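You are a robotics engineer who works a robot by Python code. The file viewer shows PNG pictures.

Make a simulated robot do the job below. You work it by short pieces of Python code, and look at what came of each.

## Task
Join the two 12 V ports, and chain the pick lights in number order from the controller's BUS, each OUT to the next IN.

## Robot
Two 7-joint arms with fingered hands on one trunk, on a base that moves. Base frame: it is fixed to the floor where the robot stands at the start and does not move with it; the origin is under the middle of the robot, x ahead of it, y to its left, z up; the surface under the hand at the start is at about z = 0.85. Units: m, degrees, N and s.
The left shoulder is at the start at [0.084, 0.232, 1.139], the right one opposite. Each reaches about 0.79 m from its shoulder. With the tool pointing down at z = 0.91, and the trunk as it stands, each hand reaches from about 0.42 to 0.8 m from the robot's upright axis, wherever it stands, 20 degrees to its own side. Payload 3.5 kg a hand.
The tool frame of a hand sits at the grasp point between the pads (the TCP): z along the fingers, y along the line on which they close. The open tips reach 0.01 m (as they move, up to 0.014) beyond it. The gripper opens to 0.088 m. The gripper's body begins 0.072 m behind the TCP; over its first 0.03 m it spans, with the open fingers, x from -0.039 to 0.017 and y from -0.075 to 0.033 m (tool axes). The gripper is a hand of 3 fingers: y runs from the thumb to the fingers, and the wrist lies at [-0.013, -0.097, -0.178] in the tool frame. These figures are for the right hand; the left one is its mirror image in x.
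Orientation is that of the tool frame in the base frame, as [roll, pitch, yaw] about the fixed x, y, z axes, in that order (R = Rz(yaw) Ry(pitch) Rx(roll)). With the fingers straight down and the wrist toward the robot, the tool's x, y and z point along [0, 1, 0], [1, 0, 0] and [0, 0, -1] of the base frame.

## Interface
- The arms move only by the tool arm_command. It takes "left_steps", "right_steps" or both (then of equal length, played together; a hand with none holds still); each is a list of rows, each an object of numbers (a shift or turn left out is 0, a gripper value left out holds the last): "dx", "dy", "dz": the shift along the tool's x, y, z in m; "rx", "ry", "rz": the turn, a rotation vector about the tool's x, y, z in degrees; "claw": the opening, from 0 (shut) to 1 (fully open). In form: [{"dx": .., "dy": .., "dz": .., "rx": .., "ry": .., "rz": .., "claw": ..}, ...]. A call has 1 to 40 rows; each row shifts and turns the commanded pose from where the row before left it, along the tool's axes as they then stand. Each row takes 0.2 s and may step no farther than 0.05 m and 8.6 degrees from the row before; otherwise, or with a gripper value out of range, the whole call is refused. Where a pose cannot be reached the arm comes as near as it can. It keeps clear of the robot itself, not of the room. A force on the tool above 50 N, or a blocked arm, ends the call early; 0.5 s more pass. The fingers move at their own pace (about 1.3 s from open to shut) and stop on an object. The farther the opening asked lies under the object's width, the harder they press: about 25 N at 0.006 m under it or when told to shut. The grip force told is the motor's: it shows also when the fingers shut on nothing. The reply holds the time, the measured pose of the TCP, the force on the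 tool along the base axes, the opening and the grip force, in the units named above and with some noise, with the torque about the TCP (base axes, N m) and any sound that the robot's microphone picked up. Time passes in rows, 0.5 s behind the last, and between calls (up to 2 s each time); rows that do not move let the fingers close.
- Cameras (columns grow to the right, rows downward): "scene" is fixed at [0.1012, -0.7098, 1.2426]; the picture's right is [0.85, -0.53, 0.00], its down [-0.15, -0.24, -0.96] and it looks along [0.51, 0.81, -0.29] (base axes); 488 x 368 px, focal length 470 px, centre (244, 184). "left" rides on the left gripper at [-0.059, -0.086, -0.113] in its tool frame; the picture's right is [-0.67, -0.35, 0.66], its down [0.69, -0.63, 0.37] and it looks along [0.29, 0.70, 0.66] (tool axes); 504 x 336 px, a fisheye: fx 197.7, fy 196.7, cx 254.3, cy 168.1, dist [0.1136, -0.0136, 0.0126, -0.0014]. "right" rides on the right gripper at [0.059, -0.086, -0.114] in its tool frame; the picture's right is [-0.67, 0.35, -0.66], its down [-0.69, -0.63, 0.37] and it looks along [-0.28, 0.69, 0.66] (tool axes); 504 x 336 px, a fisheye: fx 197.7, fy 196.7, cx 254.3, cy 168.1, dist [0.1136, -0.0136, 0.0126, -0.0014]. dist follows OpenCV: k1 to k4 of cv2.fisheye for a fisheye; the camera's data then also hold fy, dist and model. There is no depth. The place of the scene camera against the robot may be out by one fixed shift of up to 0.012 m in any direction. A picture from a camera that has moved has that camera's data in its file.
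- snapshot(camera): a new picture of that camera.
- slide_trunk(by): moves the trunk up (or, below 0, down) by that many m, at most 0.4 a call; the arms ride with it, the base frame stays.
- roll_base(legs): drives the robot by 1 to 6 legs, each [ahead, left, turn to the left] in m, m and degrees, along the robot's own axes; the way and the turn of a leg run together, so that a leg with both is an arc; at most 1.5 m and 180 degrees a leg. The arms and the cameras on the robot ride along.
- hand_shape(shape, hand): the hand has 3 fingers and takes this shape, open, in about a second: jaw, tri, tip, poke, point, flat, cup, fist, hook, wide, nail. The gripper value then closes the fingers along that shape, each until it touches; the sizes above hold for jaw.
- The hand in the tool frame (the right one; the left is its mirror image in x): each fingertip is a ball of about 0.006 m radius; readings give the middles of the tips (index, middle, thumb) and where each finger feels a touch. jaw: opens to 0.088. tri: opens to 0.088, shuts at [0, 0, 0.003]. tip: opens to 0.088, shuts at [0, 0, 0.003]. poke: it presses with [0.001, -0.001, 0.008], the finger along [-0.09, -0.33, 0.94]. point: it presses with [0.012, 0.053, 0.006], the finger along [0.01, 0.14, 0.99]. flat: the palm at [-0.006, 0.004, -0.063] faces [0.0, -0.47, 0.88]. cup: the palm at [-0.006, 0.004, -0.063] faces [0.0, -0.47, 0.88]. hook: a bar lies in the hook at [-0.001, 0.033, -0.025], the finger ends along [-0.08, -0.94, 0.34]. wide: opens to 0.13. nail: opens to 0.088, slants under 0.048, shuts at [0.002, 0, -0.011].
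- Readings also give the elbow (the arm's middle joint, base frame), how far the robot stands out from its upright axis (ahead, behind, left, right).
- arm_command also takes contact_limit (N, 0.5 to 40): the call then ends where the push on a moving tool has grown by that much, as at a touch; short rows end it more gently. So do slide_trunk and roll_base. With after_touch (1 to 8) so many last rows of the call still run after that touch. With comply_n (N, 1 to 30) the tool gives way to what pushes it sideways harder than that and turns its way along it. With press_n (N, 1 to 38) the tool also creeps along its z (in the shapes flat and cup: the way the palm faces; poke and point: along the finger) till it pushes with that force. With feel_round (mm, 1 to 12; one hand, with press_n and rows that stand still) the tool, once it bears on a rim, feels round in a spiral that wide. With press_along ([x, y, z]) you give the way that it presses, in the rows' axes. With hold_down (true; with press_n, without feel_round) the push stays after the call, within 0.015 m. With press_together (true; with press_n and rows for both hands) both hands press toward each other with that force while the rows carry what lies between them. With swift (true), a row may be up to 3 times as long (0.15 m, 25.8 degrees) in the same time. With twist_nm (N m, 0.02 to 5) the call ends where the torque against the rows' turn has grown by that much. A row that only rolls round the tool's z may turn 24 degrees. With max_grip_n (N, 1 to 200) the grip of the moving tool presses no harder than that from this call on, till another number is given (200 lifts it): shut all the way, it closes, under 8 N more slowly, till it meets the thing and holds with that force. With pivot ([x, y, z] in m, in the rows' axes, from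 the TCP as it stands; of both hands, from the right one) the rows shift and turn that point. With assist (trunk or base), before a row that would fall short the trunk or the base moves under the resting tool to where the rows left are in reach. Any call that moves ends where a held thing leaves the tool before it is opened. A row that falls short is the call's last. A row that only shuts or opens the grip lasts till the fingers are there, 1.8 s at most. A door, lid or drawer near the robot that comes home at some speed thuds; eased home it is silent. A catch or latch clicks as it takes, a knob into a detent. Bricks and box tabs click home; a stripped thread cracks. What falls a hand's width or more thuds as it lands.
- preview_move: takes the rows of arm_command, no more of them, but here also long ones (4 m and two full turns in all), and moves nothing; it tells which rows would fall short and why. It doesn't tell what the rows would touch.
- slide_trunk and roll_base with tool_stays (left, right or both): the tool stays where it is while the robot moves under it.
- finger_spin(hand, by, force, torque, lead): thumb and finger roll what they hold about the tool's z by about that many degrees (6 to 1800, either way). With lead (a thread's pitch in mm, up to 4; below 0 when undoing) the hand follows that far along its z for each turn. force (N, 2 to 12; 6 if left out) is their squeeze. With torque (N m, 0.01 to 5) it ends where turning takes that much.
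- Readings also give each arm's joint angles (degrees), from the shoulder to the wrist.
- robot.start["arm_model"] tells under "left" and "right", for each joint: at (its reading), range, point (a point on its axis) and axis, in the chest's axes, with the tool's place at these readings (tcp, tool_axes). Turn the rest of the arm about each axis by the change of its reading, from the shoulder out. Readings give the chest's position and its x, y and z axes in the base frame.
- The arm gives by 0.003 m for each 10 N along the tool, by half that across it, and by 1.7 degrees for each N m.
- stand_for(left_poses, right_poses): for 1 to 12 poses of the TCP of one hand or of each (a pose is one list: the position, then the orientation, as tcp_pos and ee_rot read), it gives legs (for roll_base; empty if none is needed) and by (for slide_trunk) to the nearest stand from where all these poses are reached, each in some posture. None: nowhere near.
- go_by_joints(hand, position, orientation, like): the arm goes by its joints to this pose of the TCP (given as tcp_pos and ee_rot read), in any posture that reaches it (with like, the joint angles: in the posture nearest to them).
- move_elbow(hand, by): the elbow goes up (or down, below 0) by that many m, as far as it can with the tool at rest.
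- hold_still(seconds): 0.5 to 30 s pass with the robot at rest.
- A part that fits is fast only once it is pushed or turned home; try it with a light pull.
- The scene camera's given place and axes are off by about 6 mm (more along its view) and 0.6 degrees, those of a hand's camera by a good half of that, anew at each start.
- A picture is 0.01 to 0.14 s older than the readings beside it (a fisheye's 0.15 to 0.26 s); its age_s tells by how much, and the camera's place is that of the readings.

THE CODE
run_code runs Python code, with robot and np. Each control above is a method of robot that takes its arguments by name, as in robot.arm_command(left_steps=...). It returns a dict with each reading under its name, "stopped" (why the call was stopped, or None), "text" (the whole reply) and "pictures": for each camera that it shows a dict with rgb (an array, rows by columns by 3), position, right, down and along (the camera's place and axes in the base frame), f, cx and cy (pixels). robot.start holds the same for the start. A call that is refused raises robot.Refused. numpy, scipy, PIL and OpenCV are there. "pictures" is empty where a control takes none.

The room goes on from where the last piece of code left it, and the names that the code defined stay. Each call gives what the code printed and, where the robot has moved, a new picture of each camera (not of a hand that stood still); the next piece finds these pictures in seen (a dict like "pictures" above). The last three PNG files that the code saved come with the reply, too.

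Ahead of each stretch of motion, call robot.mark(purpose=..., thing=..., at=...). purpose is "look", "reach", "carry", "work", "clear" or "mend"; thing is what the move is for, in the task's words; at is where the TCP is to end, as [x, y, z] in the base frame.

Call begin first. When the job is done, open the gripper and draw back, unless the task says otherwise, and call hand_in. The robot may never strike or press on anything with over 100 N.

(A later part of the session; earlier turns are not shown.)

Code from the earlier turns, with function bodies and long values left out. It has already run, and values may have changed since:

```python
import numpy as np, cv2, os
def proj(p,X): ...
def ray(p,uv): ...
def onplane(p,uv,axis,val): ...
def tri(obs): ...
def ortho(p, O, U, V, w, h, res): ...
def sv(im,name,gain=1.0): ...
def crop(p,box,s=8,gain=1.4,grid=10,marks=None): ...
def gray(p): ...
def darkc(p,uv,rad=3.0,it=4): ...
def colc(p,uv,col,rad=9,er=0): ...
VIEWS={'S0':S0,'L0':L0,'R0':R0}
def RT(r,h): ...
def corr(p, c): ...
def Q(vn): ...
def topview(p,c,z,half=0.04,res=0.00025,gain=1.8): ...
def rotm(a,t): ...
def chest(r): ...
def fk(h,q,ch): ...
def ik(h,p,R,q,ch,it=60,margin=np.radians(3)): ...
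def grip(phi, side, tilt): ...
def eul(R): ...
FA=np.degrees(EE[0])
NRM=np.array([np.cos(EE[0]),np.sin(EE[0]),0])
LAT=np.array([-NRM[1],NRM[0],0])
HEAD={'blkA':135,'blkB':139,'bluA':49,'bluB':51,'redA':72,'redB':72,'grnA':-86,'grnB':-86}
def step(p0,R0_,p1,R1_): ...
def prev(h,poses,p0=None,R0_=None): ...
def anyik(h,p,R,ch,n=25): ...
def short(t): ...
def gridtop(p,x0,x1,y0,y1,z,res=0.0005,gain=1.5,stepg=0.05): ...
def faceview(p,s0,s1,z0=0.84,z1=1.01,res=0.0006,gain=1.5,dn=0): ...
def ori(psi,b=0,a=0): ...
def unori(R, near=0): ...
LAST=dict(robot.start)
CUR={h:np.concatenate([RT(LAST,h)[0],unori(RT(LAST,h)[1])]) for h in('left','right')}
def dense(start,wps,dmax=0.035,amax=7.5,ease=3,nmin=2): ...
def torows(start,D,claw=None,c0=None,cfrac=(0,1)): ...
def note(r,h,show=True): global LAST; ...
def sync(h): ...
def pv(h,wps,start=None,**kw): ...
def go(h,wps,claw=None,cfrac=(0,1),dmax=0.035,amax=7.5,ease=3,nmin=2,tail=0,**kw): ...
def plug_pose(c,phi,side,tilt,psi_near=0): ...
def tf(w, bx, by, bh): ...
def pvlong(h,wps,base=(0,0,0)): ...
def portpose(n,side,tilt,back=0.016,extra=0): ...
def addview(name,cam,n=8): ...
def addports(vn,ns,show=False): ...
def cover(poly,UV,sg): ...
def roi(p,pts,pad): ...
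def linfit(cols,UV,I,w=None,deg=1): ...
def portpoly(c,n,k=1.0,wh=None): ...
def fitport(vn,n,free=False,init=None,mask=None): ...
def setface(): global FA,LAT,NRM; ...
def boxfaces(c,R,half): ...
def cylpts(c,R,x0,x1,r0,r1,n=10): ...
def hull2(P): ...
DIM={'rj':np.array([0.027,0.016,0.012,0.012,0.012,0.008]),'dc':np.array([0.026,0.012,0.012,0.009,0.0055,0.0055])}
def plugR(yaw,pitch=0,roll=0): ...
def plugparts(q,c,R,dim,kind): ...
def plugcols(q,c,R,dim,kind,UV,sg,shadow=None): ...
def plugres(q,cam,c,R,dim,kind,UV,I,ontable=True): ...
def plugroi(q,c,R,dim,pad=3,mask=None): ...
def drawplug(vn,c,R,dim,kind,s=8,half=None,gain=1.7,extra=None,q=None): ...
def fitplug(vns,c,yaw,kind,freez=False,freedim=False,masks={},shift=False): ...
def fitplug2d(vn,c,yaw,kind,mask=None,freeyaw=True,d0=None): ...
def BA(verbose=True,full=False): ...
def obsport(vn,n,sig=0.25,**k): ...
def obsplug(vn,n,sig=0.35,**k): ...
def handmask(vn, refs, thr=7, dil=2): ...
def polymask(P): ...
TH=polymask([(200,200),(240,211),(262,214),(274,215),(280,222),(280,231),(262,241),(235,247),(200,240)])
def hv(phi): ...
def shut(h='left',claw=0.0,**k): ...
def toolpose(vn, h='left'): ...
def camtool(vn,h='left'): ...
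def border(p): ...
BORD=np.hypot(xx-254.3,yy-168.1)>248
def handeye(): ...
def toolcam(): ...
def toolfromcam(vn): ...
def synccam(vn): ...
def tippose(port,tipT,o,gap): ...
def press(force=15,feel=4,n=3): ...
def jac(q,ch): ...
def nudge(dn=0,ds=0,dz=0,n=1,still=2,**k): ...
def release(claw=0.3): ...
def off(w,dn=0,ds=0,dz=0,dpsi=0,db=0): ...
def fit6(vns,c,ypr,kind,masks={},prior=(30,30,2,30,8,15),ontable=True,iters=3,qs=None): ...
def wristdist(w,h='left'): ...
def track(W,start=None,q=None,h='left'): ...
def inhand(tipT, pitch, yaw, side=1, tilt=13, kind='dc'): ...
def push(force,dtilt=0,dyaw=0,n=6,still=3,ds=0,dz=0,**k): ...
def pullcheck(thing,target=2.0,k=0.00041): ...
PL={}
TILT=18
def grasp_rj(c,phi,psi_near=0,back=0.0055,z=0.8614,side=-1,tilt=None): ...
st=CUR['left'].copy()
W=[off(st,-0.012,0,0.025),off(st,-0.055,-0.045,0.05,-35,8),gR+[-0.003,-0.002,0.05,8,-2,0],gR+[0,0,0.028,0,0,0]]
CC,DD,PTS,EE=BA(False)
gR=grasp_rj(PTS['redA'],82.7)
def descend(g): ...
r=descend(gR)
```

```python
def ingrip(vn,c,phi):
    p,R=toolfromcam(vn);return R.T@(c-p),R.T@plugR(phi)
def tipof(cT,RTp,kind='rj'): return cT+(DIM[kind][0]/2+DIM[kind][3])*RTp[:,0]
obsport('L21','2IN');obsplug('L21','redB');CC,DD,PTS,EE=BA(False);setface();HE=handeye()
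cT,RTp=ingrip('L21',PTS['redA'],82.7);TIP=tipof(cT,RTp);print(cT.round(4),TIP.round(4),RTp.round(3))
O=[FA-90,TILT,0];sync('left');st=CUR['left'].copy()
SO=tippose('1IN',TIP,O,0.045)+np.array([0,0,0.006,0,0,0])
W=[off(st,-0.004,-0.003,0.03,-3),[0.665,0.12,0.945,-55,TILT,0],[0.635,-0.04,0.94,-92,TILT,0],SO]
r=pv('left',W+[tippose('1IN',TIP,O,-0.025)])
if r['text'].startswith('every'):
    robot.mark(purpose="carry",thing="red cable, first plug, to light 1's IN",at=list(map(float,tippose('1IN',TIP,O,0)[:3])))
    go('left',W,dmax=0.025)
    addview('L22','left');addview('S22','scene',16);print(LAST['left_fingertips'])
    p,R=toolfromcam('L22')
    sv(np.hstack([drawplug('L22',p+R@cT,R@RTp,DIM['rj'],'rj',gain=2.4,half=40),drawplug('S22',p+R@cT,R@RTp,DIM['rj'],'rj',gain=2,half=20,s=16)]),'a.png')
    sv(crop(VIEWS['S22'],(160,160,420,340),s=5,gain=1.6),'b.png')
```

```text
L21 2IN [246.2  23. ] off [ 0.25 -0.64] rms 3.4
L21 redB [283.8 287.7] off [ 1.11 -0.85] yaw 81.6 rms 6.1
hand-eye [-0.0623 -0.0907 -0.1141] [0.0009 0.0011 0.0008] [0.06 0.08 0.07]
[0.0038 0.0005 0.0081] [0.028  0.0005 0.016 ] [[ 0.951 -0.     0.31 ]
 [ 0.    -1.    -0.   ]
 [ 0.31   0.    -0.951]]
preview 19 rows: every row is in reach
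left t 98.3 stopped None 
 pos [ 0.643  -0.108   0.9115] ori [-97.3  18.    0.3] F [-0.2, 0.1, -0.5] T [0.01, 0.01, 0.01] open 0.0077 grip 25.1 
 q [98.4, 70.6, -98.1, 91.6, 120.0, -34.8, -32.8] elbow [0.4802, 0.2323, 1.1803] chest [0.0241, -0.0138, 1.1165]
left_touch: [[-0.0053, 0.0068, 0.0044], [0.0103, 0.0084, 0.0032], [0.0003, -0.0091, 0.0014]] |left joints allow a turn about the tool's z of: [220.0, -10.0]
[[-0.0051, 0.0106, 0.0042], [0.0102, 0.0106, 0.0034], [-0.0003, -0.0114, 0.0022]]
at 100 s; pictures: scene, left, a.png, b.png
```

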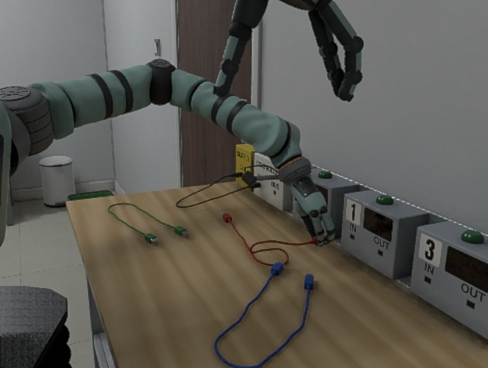

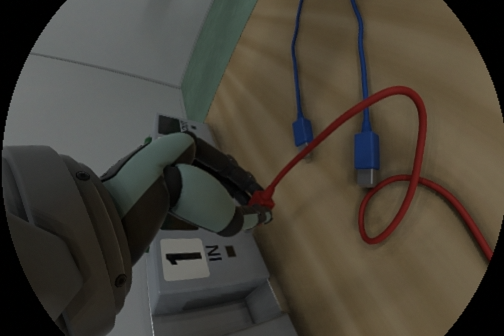

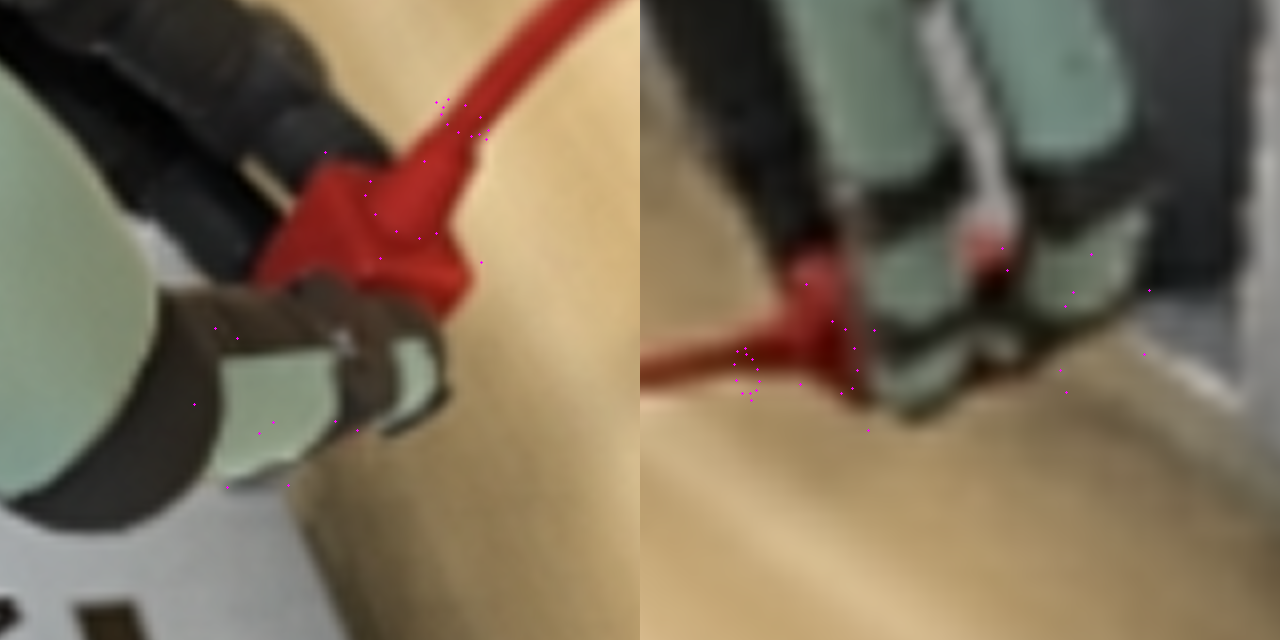

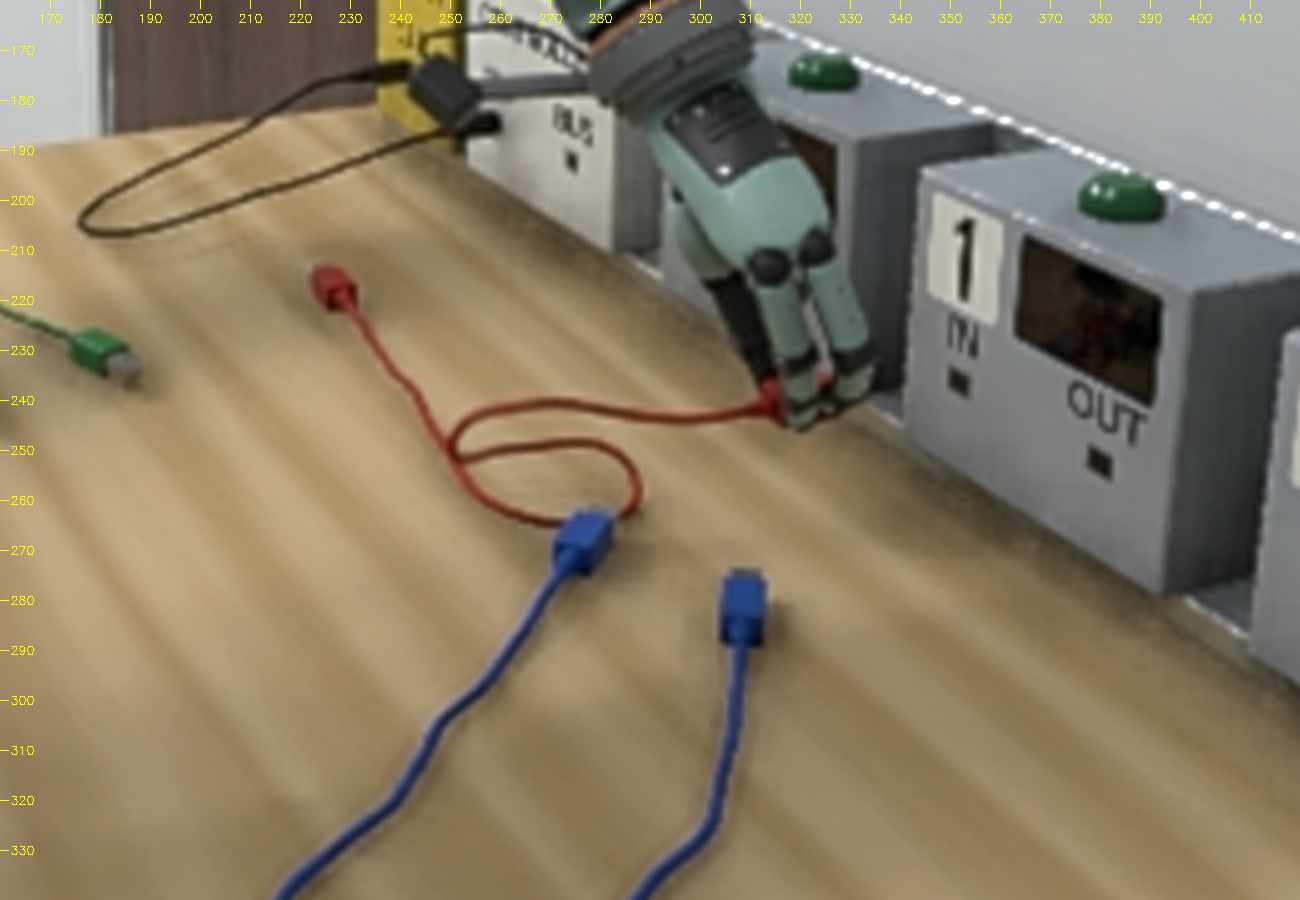

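```python
obsport('L22','1IN')
for n,uv in(('bluA',(367,150)),('bluB',(302,130))):
    c0=onplane(Q('L22'),uv,2,0.8563);c,y=fit6(['S22','L22'],c0,[35 if n=='bluA' else 48,0,0],'rj',prior=(30,30,0.3,30,1,1));PL[n]=(c,y);print(n,c.round(4),y.round(1))
CC,DD,PTS,EE=BA(False);setface()
p,R=toolfromcam('L22');print(p.round(4),unori(R,-90).round(2),LAST['left_tcp_pos'],np.round(DD['L22'][:3]*1e3,1),VIEWS['L22']['position'])
def chroma(vn,col):
    im=VIEWS[vn]['rgbf'];r,g,b=im[...,0],im[...,1],im[...,2];t=r+g+b+10
    return {'r':(r-g)/t,'g':(g-r)/t,'b':(b-r)/t}[col]
def overlay(vns,col,thr,box=(235,170,295,240),s=12):
    ims=[]
    for vn in vns:
        im=crop(VIEWS[vn],box,s=s,gain=2.4,grid=10)
        for v2,cl in zip(vns,((0,255,255),(255,255,0),(255,0,255))):
            ch=chroma(v2,col);jj,ii=np.meshgrid(np.arange((box[2]-box[0])*s),np.arange((box[3]-box[1])*s))
            m=cv2.remap(ch.astype(np.float32),(box[0]+jj/s).astype(np.float32),(box[1]+ii/s).astype(np.float32),cv2.INTER_CUBIC)>thr
            cs,_=cv2.findContours(m.astype(np.uint8),cv2.RETR_EXTERNAL,cv2.CHAIN_APPROX_NONE);cv2.drawContours(im,cs,-1,cl,1)
        ims.append(im)
    return np.hstack(ims)
sv(overlay(['L21','L22'],'r',0.25),'a.png')
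ft=np.array(LAST['left_fingertips'])
im=drawplug('S22',p+R@cT,R@RTp,DIM['rj'],'rj',gain=2.2,half=20,s=20);u=proj(Q('S22'),p+R@cT+0.004*(R@RTp)[:,0]);b0=np.array([int(u[0])-20,int(u[1])-20])
for f in ft: cv2.circle(im,tuple(np.round((proj(Q('S22'),p+R@f)-b0)*20).astype(int).tolist()),int(20*0.006*470/0.88),(0,255,255),1)
sv(im,'b.png')
```

```text
L22 1IN [229.7 250.7] off [-0.36 -1.13] rms 2.5
bluA [ 0.5709 -0.0803  0.8567] [35.4 -2.6 -4.8]
bluB [ 0.5862 -0.1522  0.8564] [48.3 -1.5 -3.6]
[ 0.6437 -0.1081  0.9108] [-97.81  17.93   0.38] [0.643, -0.108, 0.9115] [ 0.2  0.4 -0.1] [ 0.5645 -0.012   1.0017]
at 100 s; pictures: a.png, b.png
```

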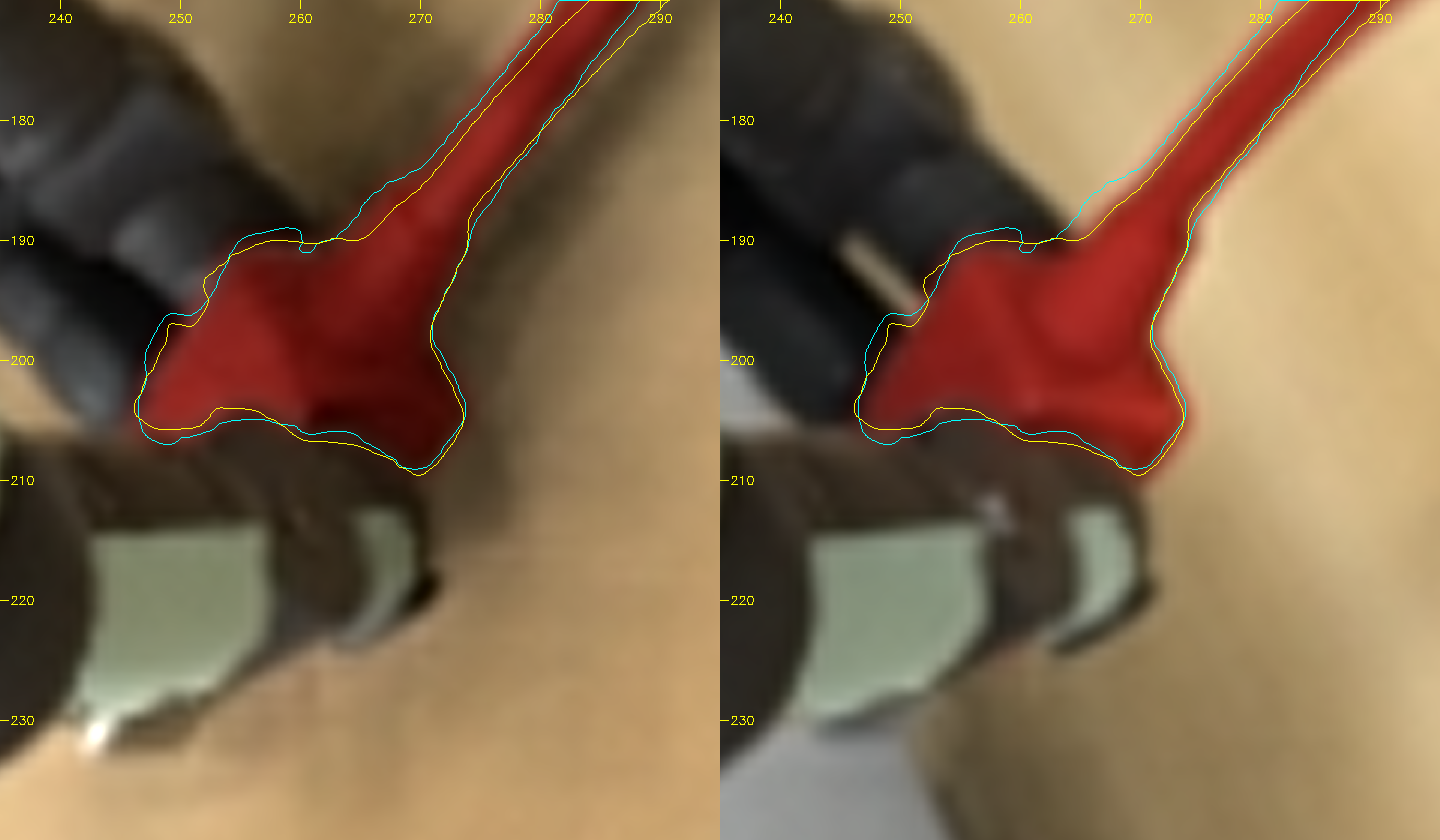

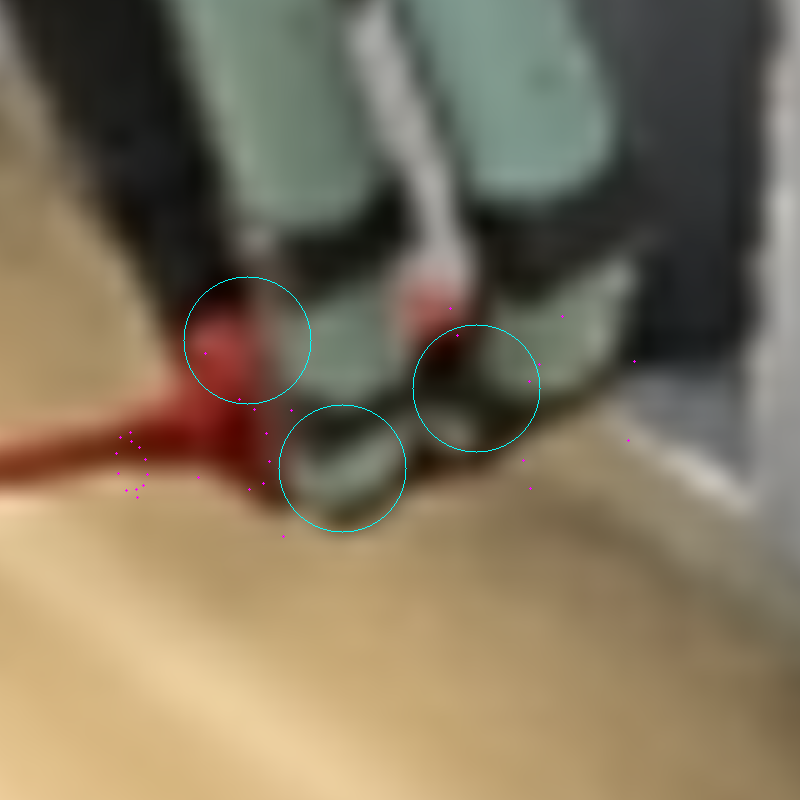

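```python
TIP=np.array([0.0285,-0.0003,0.0143]);synccam('L22')
w2=tippose('1IN',TIP,O,0.005);w1=tippose('1IN',TIP,O,0.022)+np.array([0,0,0.001,0,0,0]);print(w2.round(4))
go('left',[w1,w2],dmax=0.012)
addview('L23','left');addview('S23','scene',16)
def report(vn,port):
    p,R=toolfromcam(vn);d=p+R@TIP-PTS[port];d2=np.array(LAST['left_tcp_pos'])+R@TIP-PTS[port]
    print('tip-port n,s,z mm: cam',np.round(np.array([d@NRM,d@LAT,d[2]])*1e3,1),'reading',np.round(np.array([d2@NRM,d2@LAT,d2[2]])*1e3,1),unori(R,CUR['left'][3]).round(1));return p,R
def showtip(lv,svn,port):
    p,R=toolfromcam(lv);Rp=R@RTp;c=p+R@TIP-(DIM['rj'][0]/2+DIM['rj'][3])*Rp[:,0]
    return np.hstack([drawplug(lv,c,Rp,DIM['rj'],'rj',gain=2.4,half=36,s=10,extra=[portpoly(PTS[port],port)]),drawplug(svn,c,Rp,DIM['rj'],'rj',gain=2.2,half=18,s=20,extra=[portpoly(PTS[port],port)])])
report('L23','1IN');sv(showtip('L23','S23','1IN'),'a.png')
```

```text
[  0.6828  -0.114    0.9064 -97.5049  18.       0.    ]
left t 102.0 stopped None 
 pos [ 0.6824 -0.114   0.9091] ori [-97.1  18.   -0.4] F [-1.2, -0.4, 0.3] T [0.03, 0.0, -0.02] open 0.0077 grip 24.7 
 q [93.4, 66.2, -91.5, 79.2, 128.8, -40.6, -42.8] elbow [0.4908, 0.2134, 1.1561] chest [0.0243, -0.0139, 1.1165]
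left_touch: [[-0.0061, 0.0065, 0.0033], [0.0093, 0.0075, 0.0028], [-0.0004, -0.0093, 0.0034]] |left joints allow a turn about the tool's z of: [70.0, -10.0]
tip-port n,s,z mm: cam [-4.1 -0.6  2.4] reading [-5.4  0.1  2.8] [-97.1  18.1  -0.4]
at 103 s; pictures: scene, left, a.png
```

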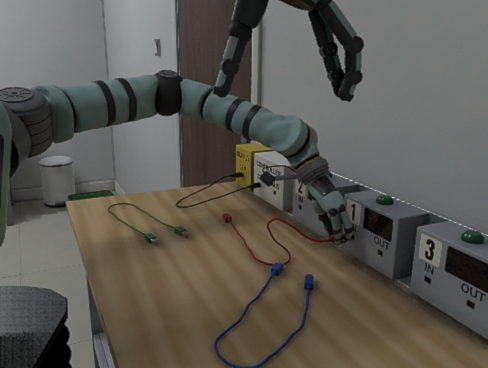

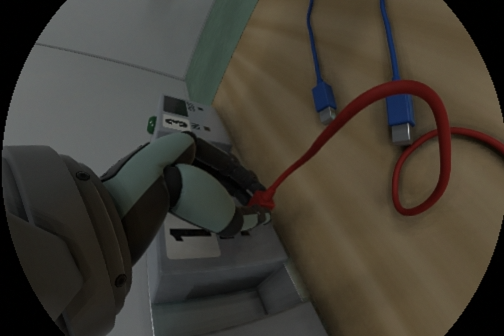

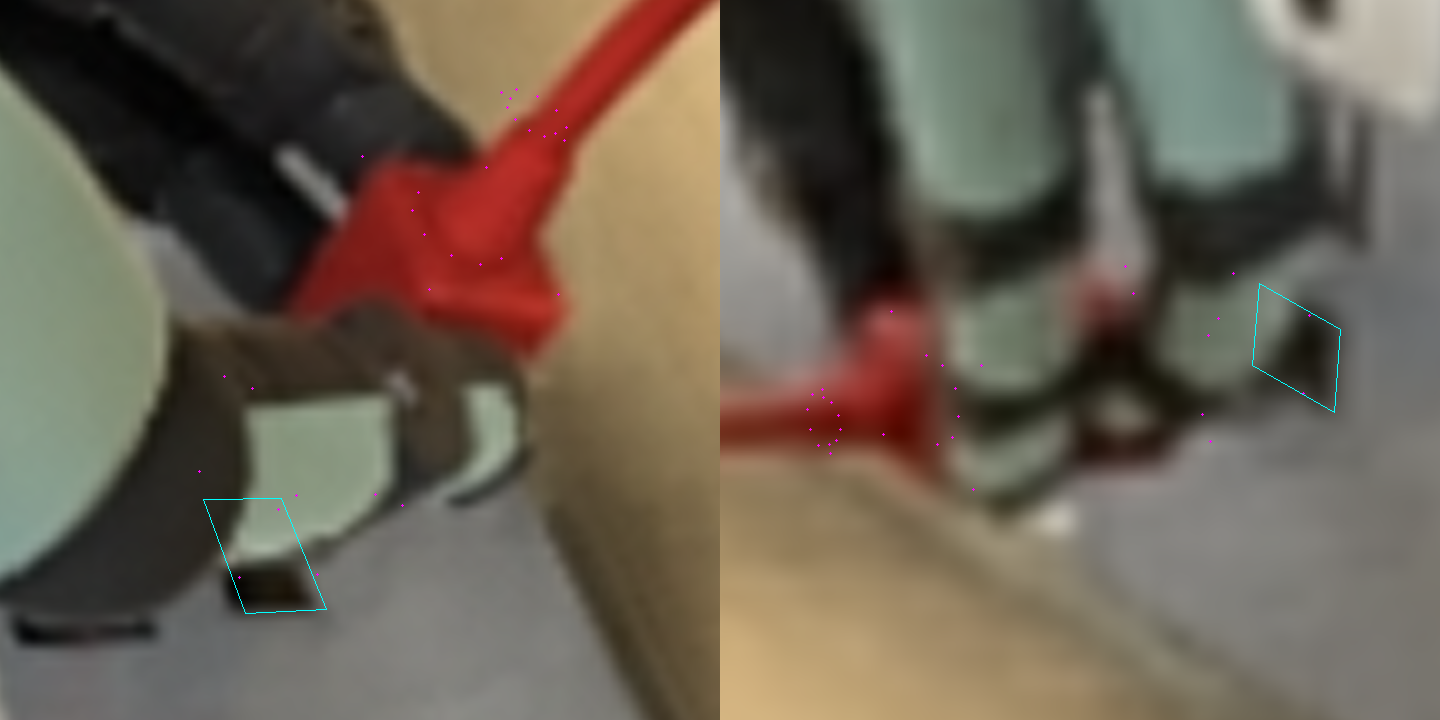

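```python
THc=polymask([(150,130),(200,130),(262,190),(276,203),(273,224),(262,227),(252,231),(243,233),(238,237),(228,241),(205,238),(150,215)])
for n in('bluA','bluB'):
    PTS[n]=PL[n][0].copy();HEAD[n]=PL[n][1][0]
obsplug('S22','bluB');obsplug('L22','bluB',mask=chroma('L22','r')>0.12);obsplug('L23','bluB')
obsport('L23','1IN',mask=THc);obsport('L23','3IN',0.4);obsport('L23','3OUT',0.4)
CC,DD,PTS,EE=BA(False);setface();report('L23','1IN')
sv(overlay(['L21','L22','L23'],'r',0.25,box=(236,175,286,242),s=10),'a.png')
sv(showtip('L23','S23','1IN'),'b.png')
```

```text
S22 bluB [308.6 282.4] off [-0.21  0.  ] yaw 48.4 rms 6.1
L22 bluB [302.9 132.8] off [0.37 0.69] yaw 47.1 rms 4.4
L23 bluB [323.8  98.3] off [-1.47  0.81] yaw 47.2 rms 5.4
L23 1IN [243.4 229.6] off [-0.99  0.2 ] rms 1.4
L23 3IN [206.5 128.3] off [-0.82  0.2 ] rms 2.1
L23 3OUT [200.  108.6] off [-0.64  0.21] rms 2.2
tip-port n,s,z mm: cam [-4.8 -0.3  1.8] reading [-5.5  0.2  2.6] [-97.2  18.1  -0.3]
at 103 s; pictures: a.png, b.png
```

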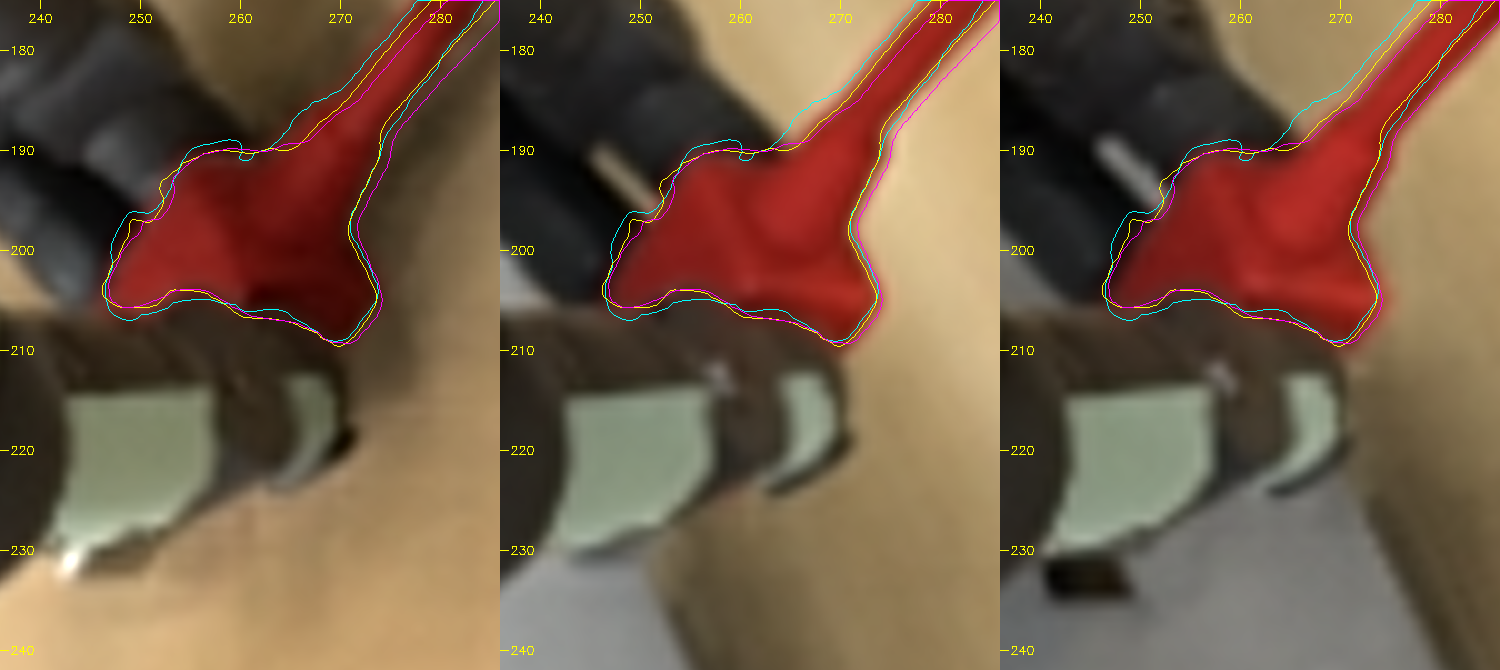

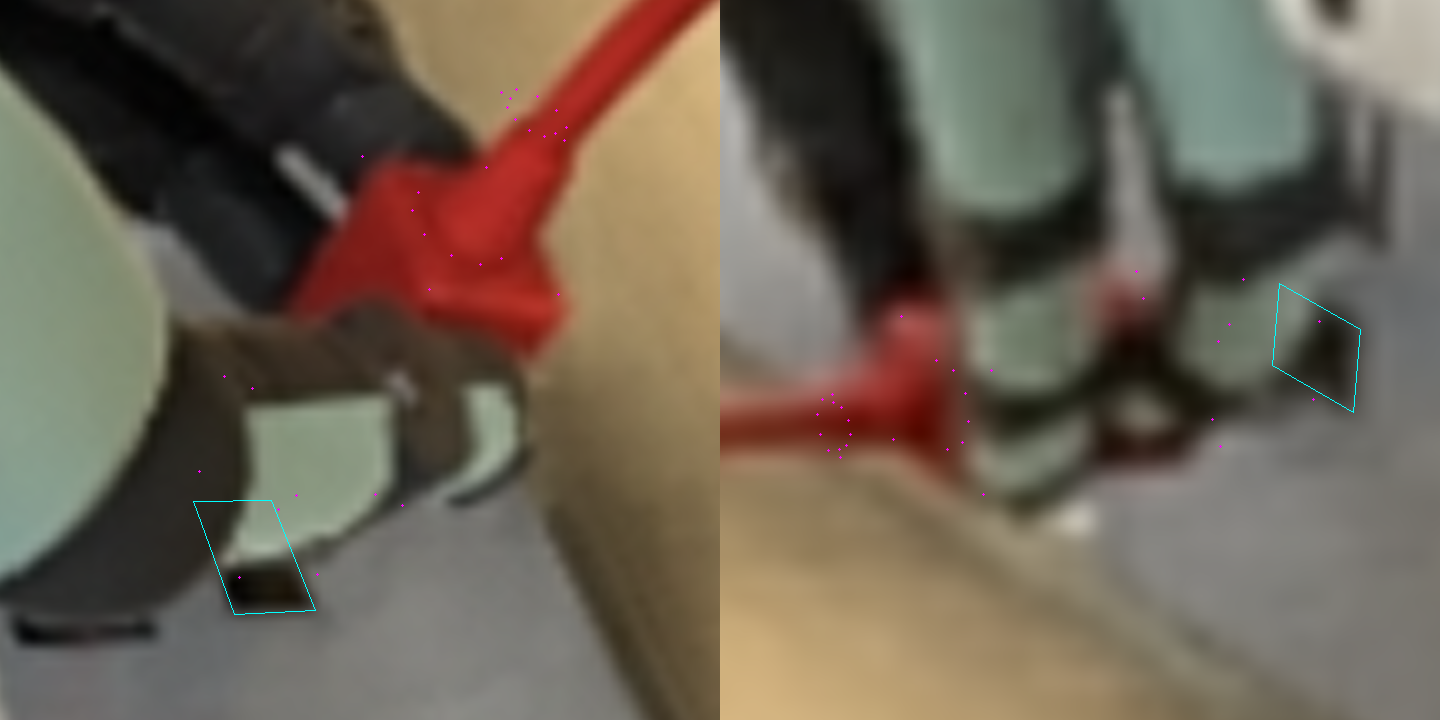

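```python
sv(np.hstack([crop(VIEWS[v],(234,220,260,242),s=19,gain=g,grid=2) for v,g in(('L21',2.2),('L22',2.6),('L23',3.2))]),'a.png')
for v in('L21','L22','L23'):
    print(v);print(gray(VIEWS[v])[227:237,240:255].round(0).astype(int))
```

```text
L21
[[ 17  31  63  67  67  67  69  70  70  68  70  73  72  56  39]
 [ 24  45  68  74  74  75  77  77  68  52  48  51  39  40  45]
 [ 35  58  55  75  83  82  79  65  47  36  33  38  38  48  54]
 [ 50  53  64  91  92  61  39  33  32  35  36  39  51  55  56]
 [ 75  75  84 121  83  47  35  35  37  38  39  47  60  58  57]
 [ 80  81  95  99  62  43  41  40  41  43  49  60  62  59  57]
 [ 80  78  83  77  62  57  57  58  59  61  62  69  66  63  61]
 [ 77  75  75  72  69  68  68  68  68  69  69  70  68  67  66]
 [ 76  74  73  71  70  70  69  69  68  69  70  69  66  66  66]
 [ 76  74  73  70  69  69  69  67  67  68  69  68  67  67  67]]
L22
[[16 28 56 60 61 62 62 63 64 64 65 67 56 37 31]
 [21 39 62 64 65 66 66 62 54 47 43 42 41 41 37]
 [31 54 61 66 68 66 59 47 38 36 38 42 44 43 39]
 [45 57 58 56 50 41 36 34 36 40 43 46 44 39 38]
 [60 63 62 53 46 42 41 42 43 45 47 45 44 39 37]
 [65 65 64 59 56 54 53 53 53 53 51 45 43 39 35]
 [64 64 63 63 61 60 59 58 58 57 54 47 42 39 34]
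 [63 62 62 61 60 60 59 58 57 56 54 48 41 37 34]
 [63 62 62 60 59 59 57 57 56 55 54 50 42 35 32]
 [63 62 62 61 60 58 58 58 58 56 55 52 45 32 27]]
L23
[[15 26 54 60 62 62 62 63 64 63 63 63 53 35 35]
 [18 34 61 65 65 66 65 65 59 48 36 36 36 41 45]
 [28 50 58 65 68 66 59 47 38 35 31 34 42 48 49]
 [37 53 43 42 38 34 31 30 31 34 35 40 47 49 49]
 [28 21 15 15 15 14 15 19 29 42 45 47 49 49 49]
 [28  7  4  7  9 10 11 12 23 40 47 49 49 49 49]
 [32  7  4  7  8 10  9  9 17 33 45 48 48 49 49]
 [37 16  6  6  9 10  9  9 12 24 42 47 48 48 48]
 [38 28 21 21 23 24 24 25 26 31 40 44 48 48 48]
 [40 39 37 37 38 38 40 41 41 41 41 43 48 49 51]]
at 103 s; pictures: a.png
```

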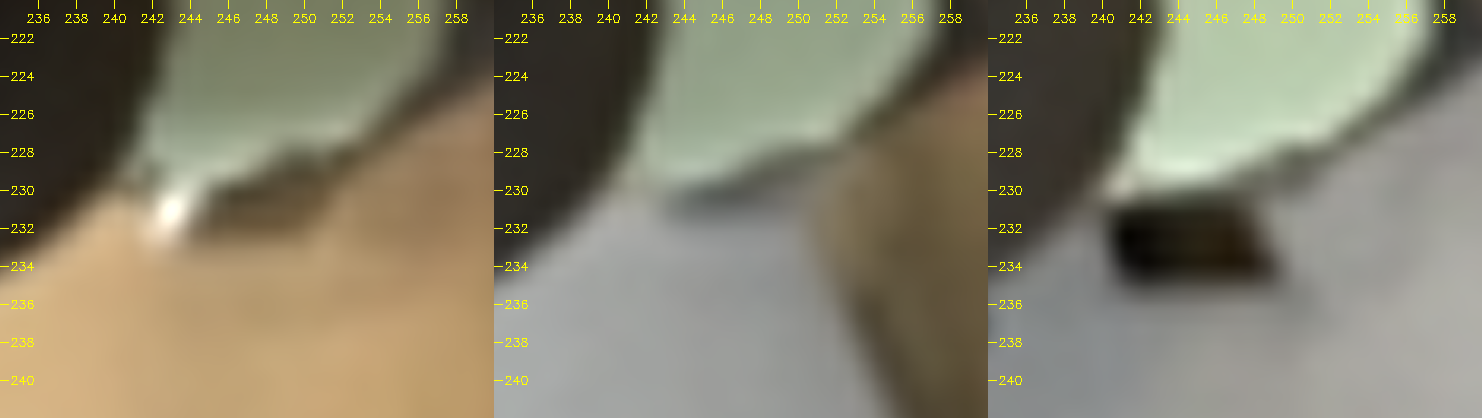

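```python
def ease_in(ds,dz,gap,depth=0.007,lim=3.0,dpsi=0,db=0):
    sync('left');st=CUR['left'].copy()
    W=[off(st,max(gap-0.0025,0.0005),ds,dz,dpsi,db),off(st,gap+depth,ds,dz,dpsi,db)]
    D=dense(st,W,0.002,1.5,1);rows=torows(st,D)
    r=robot.arm_command(left_steps=rows,contact_limit=lim);note(r,'left',False);sync('left');d=CUR['left'][:3]-st[:3];F=np.array(r['left_wrist_force'])
    print('t',r['time_s'],'stop',(r['stopped'] or '')[:18],'of',len(rows),'moved',np.round(np.array([d@NRM,d@LAT,d[2]])*1e3,1),'F',np.round([F@NRM,F@LAT,F[2]],1),'TCP to face',round(EE[1]-CUR['left'][:3]@NRM,4),[l for l in r['text'].split('\n') if 'heard' in l]);return r,d@NRM-gap
robot.mark(purpose="work",thing="press the red plug into light 1's IN",at=list(map(float,tippose('1IN',TIP,O,-0.012)[:3])))
r,dep=ease_in(0.0008,-0.0019,0.0048)
addview('L24','left');addview('S24','scene',12);report('L24','1IN');sv(showtip('L24','S24','1IN'),'b.png')
```

```text
t 104.5 stop stopped in row 7 ( of 7 moved [ 6.2  2.2 -3.5] F [-0.2 -1.6  0.3] TCP to face 0.031 []
tip-port n,s,z mm: cam [1.5 1.  0.6] reading [ 0.6  2.3 -0.9] [-97.3  18.1  -0.3]
at 104 s; pictures: scene, left, b.png
```

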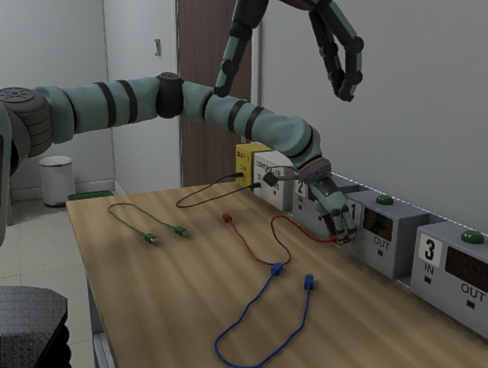

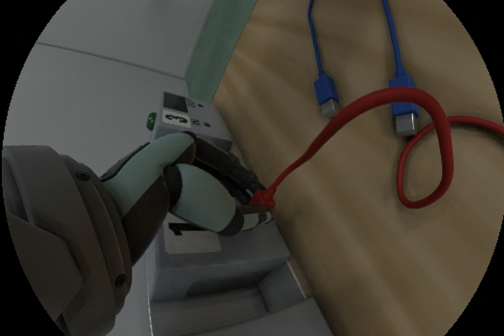

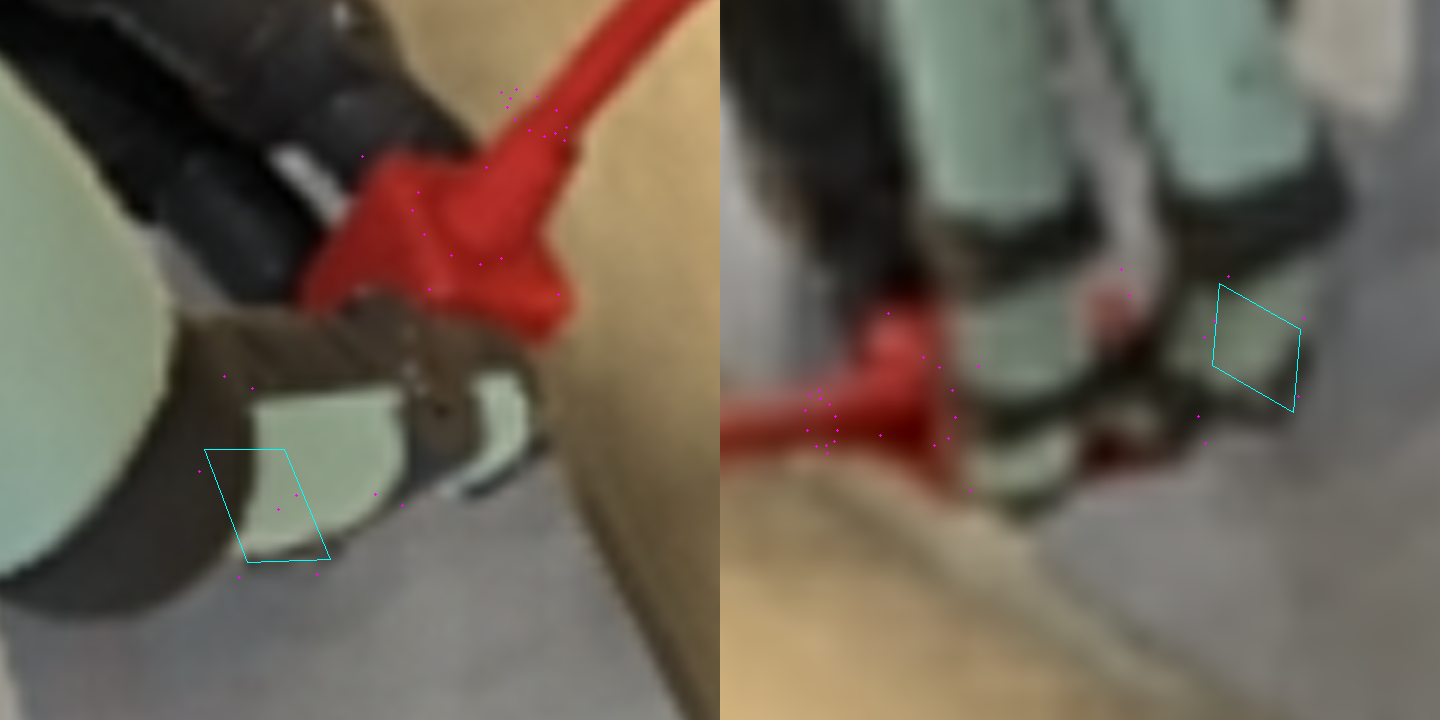

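```python
r=push(14,0,0,n=2,still=5,ds=-0.0006)
addview('L25','left');addview('S25','scene',12);report('L25','1IN');sv(showtip('L25','S25','1IN'),'b.png')
```

```text
t 106.2 stop None F n,s,z [-8.4 -2.9  1.8] T n,s,z [ 0.01  0.   -0.06] moved n,s,z mm [ 8.2 -2.6  1.1] TCP to face 0.0227 [-97.3  18.   -0.4] [[-0.006, 0.0088, 0.004], [0.0088, 0.0114, 0.003], [-0.0014, -0.0124, 0.0024]] []
tip-port n,s,z mm: cam [ 8.3 -1.   1.6] reading [ 8.8 -0.3  0.2] [-97.4  18.   -0.2]
at 106 s; pictures: scene, left, b.png
```

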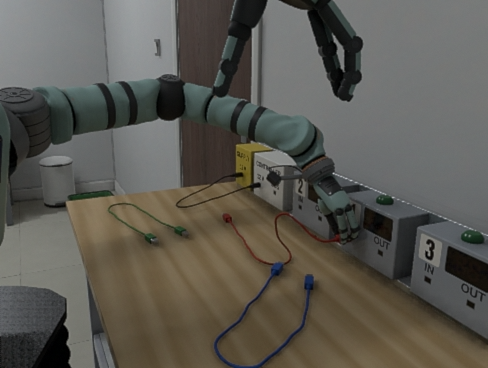

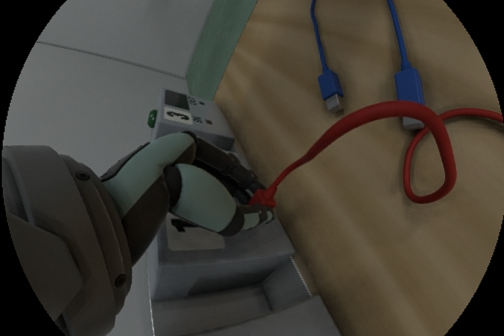

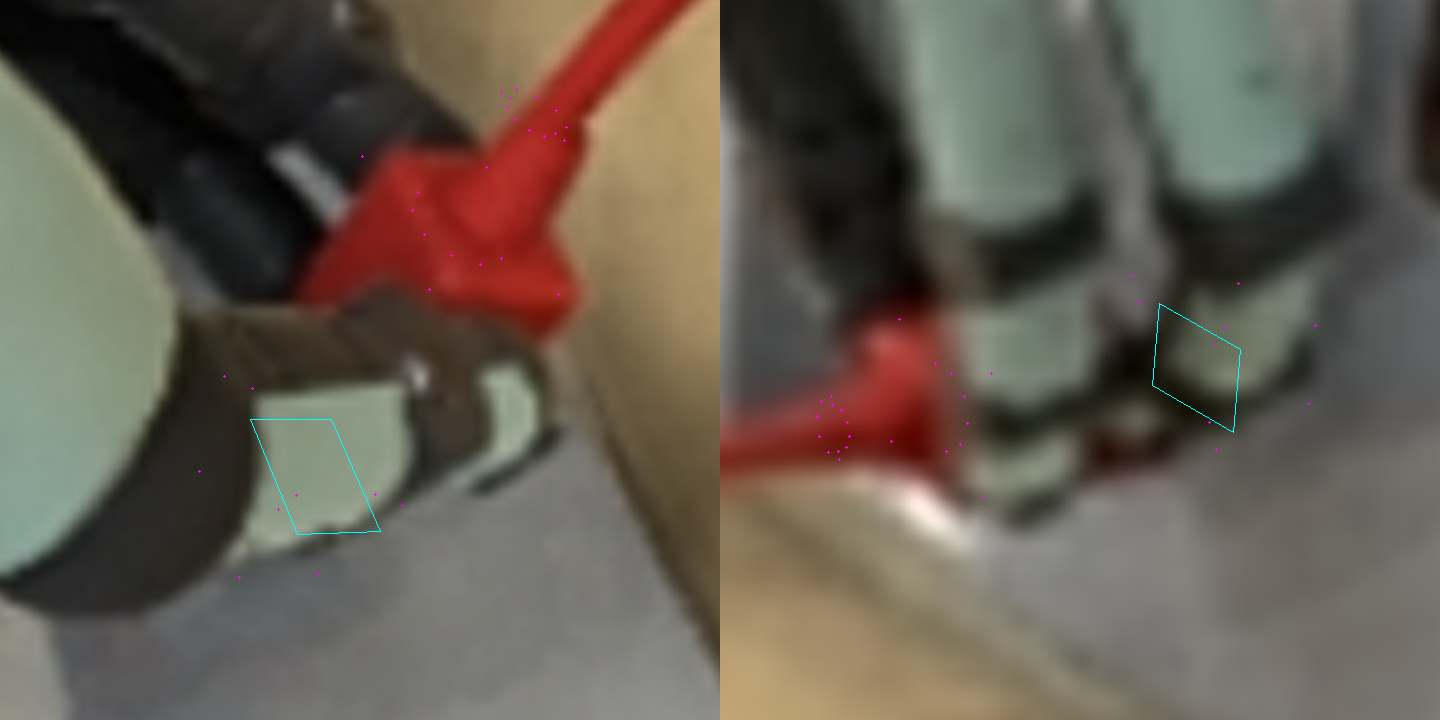

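```python
r=push(18,0,0,n=2,still=7,ds=-0.0008)
addview('L26','left');addview('S26','scene',12);report('L26','1IN');sv(showtip('L26','S26','1IN'),'b.png')
```

```text
t 108.2 stop None F n,s,z [-15.7  -0.9   1.9] T n,s,z [ 0.    0.   -0.05] moved n,s,z mm [ 5.6 -1.1  0.5] TCP to face 0.0172 [-97.3  17.9  -0.2] [[-0.0071, 0.0087, 0.0032], [0.009, 0.0091, 0.0033], [-0.0031, -0.0136, 0.0021]] ['heard: snap']
tip-port n,s,z mm: cam [15.2 -0.1  1.8] reading [14.4 -1.4  0.6] [-97.4  17.9  -0.3]
at 108 s; pictures: scene, left, b.png
```

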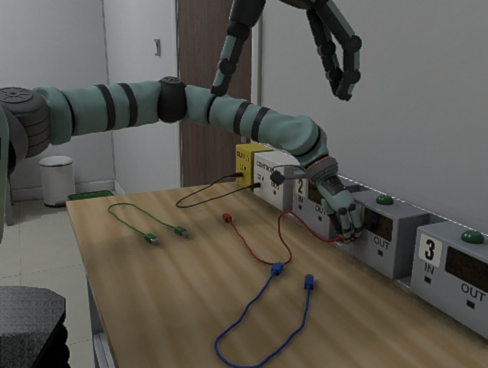

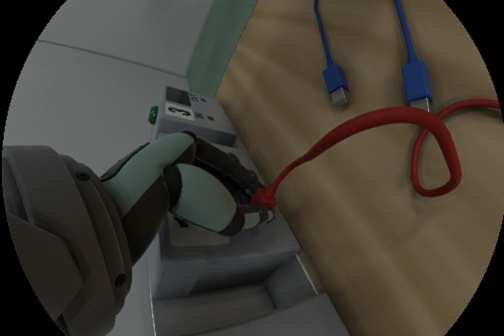

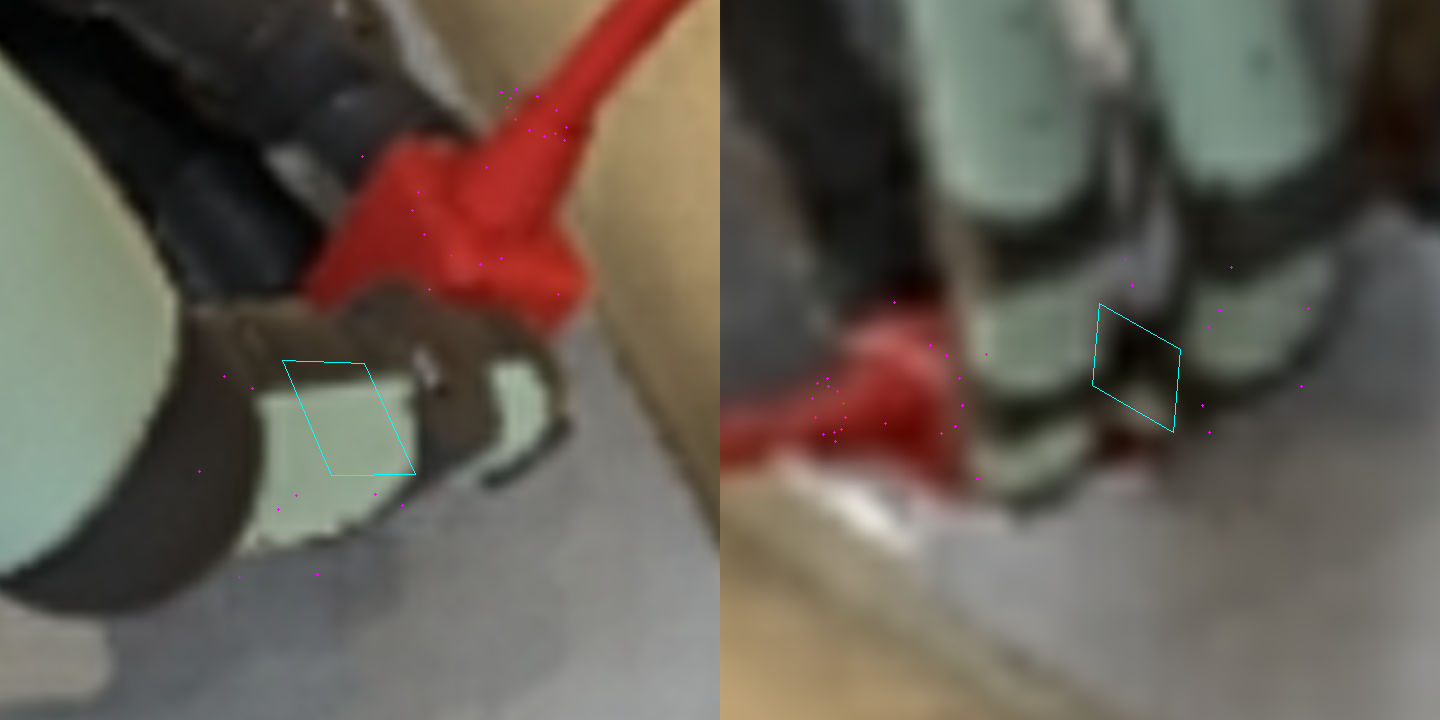

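```python
def pullcheck(thing,target=2.5,k=0.00042):
    f=np.array(LAST['left_wrist_force'])@NRM
    robot.mark(purpose="work",thing="light pull on "+thing,at=list(map(float,CUR['left'][:3]-(target-f)*k*NRM)))
    f,r=nudge(-(target-f)*k,n=4,still=2);f=np.array(r['left_wrist_force'])@NRM
    if f<1.5:
        f,r=nudge(-min(0.003,max(0.0008,(target+0.3-f)*k)),n=1,still=2);f=np.array(r['left_wrist_force'])@NRM
    return f
fp=pullcheck("the red plug in light 1's IN")
addview('S27','scene',16)
c0=onplane(Q('S27'),(227,217.5),2,0.8565);c,y=fit6(['S27'],c0,[72,0,0],'rj',prior=(30,30,0.1,30,0.5,0.5));print(c.round(4),y.round(1));PL['redB']=(c,y)
sv(np.hstack([crop(VIEWS['S27'],(200,185,360,300),s=6,gain=1.6),cv2.resize(drawplug('S27',c,plugR(*y),DIM['rj'],'rj',half=12,s=20,gain=2),(480,690))]),'a.png')
```

```text
t 109.5 stop None F n,s,z [-2.5 -2.8  1.3] now -1.8 TCP to face 0.0185 s -0.0241 z 0.9065 []
t 110.2 stop None F n,s,z [ 2.3 -2.5  1.9] now 2.5 TCP to face 0.0191 s -0.0238 z 0.9063 []
[0.6275 0.1983 0.8565] [76.8 -0.2 -0. ]
at 110 s; pictures: scene, a.png
```

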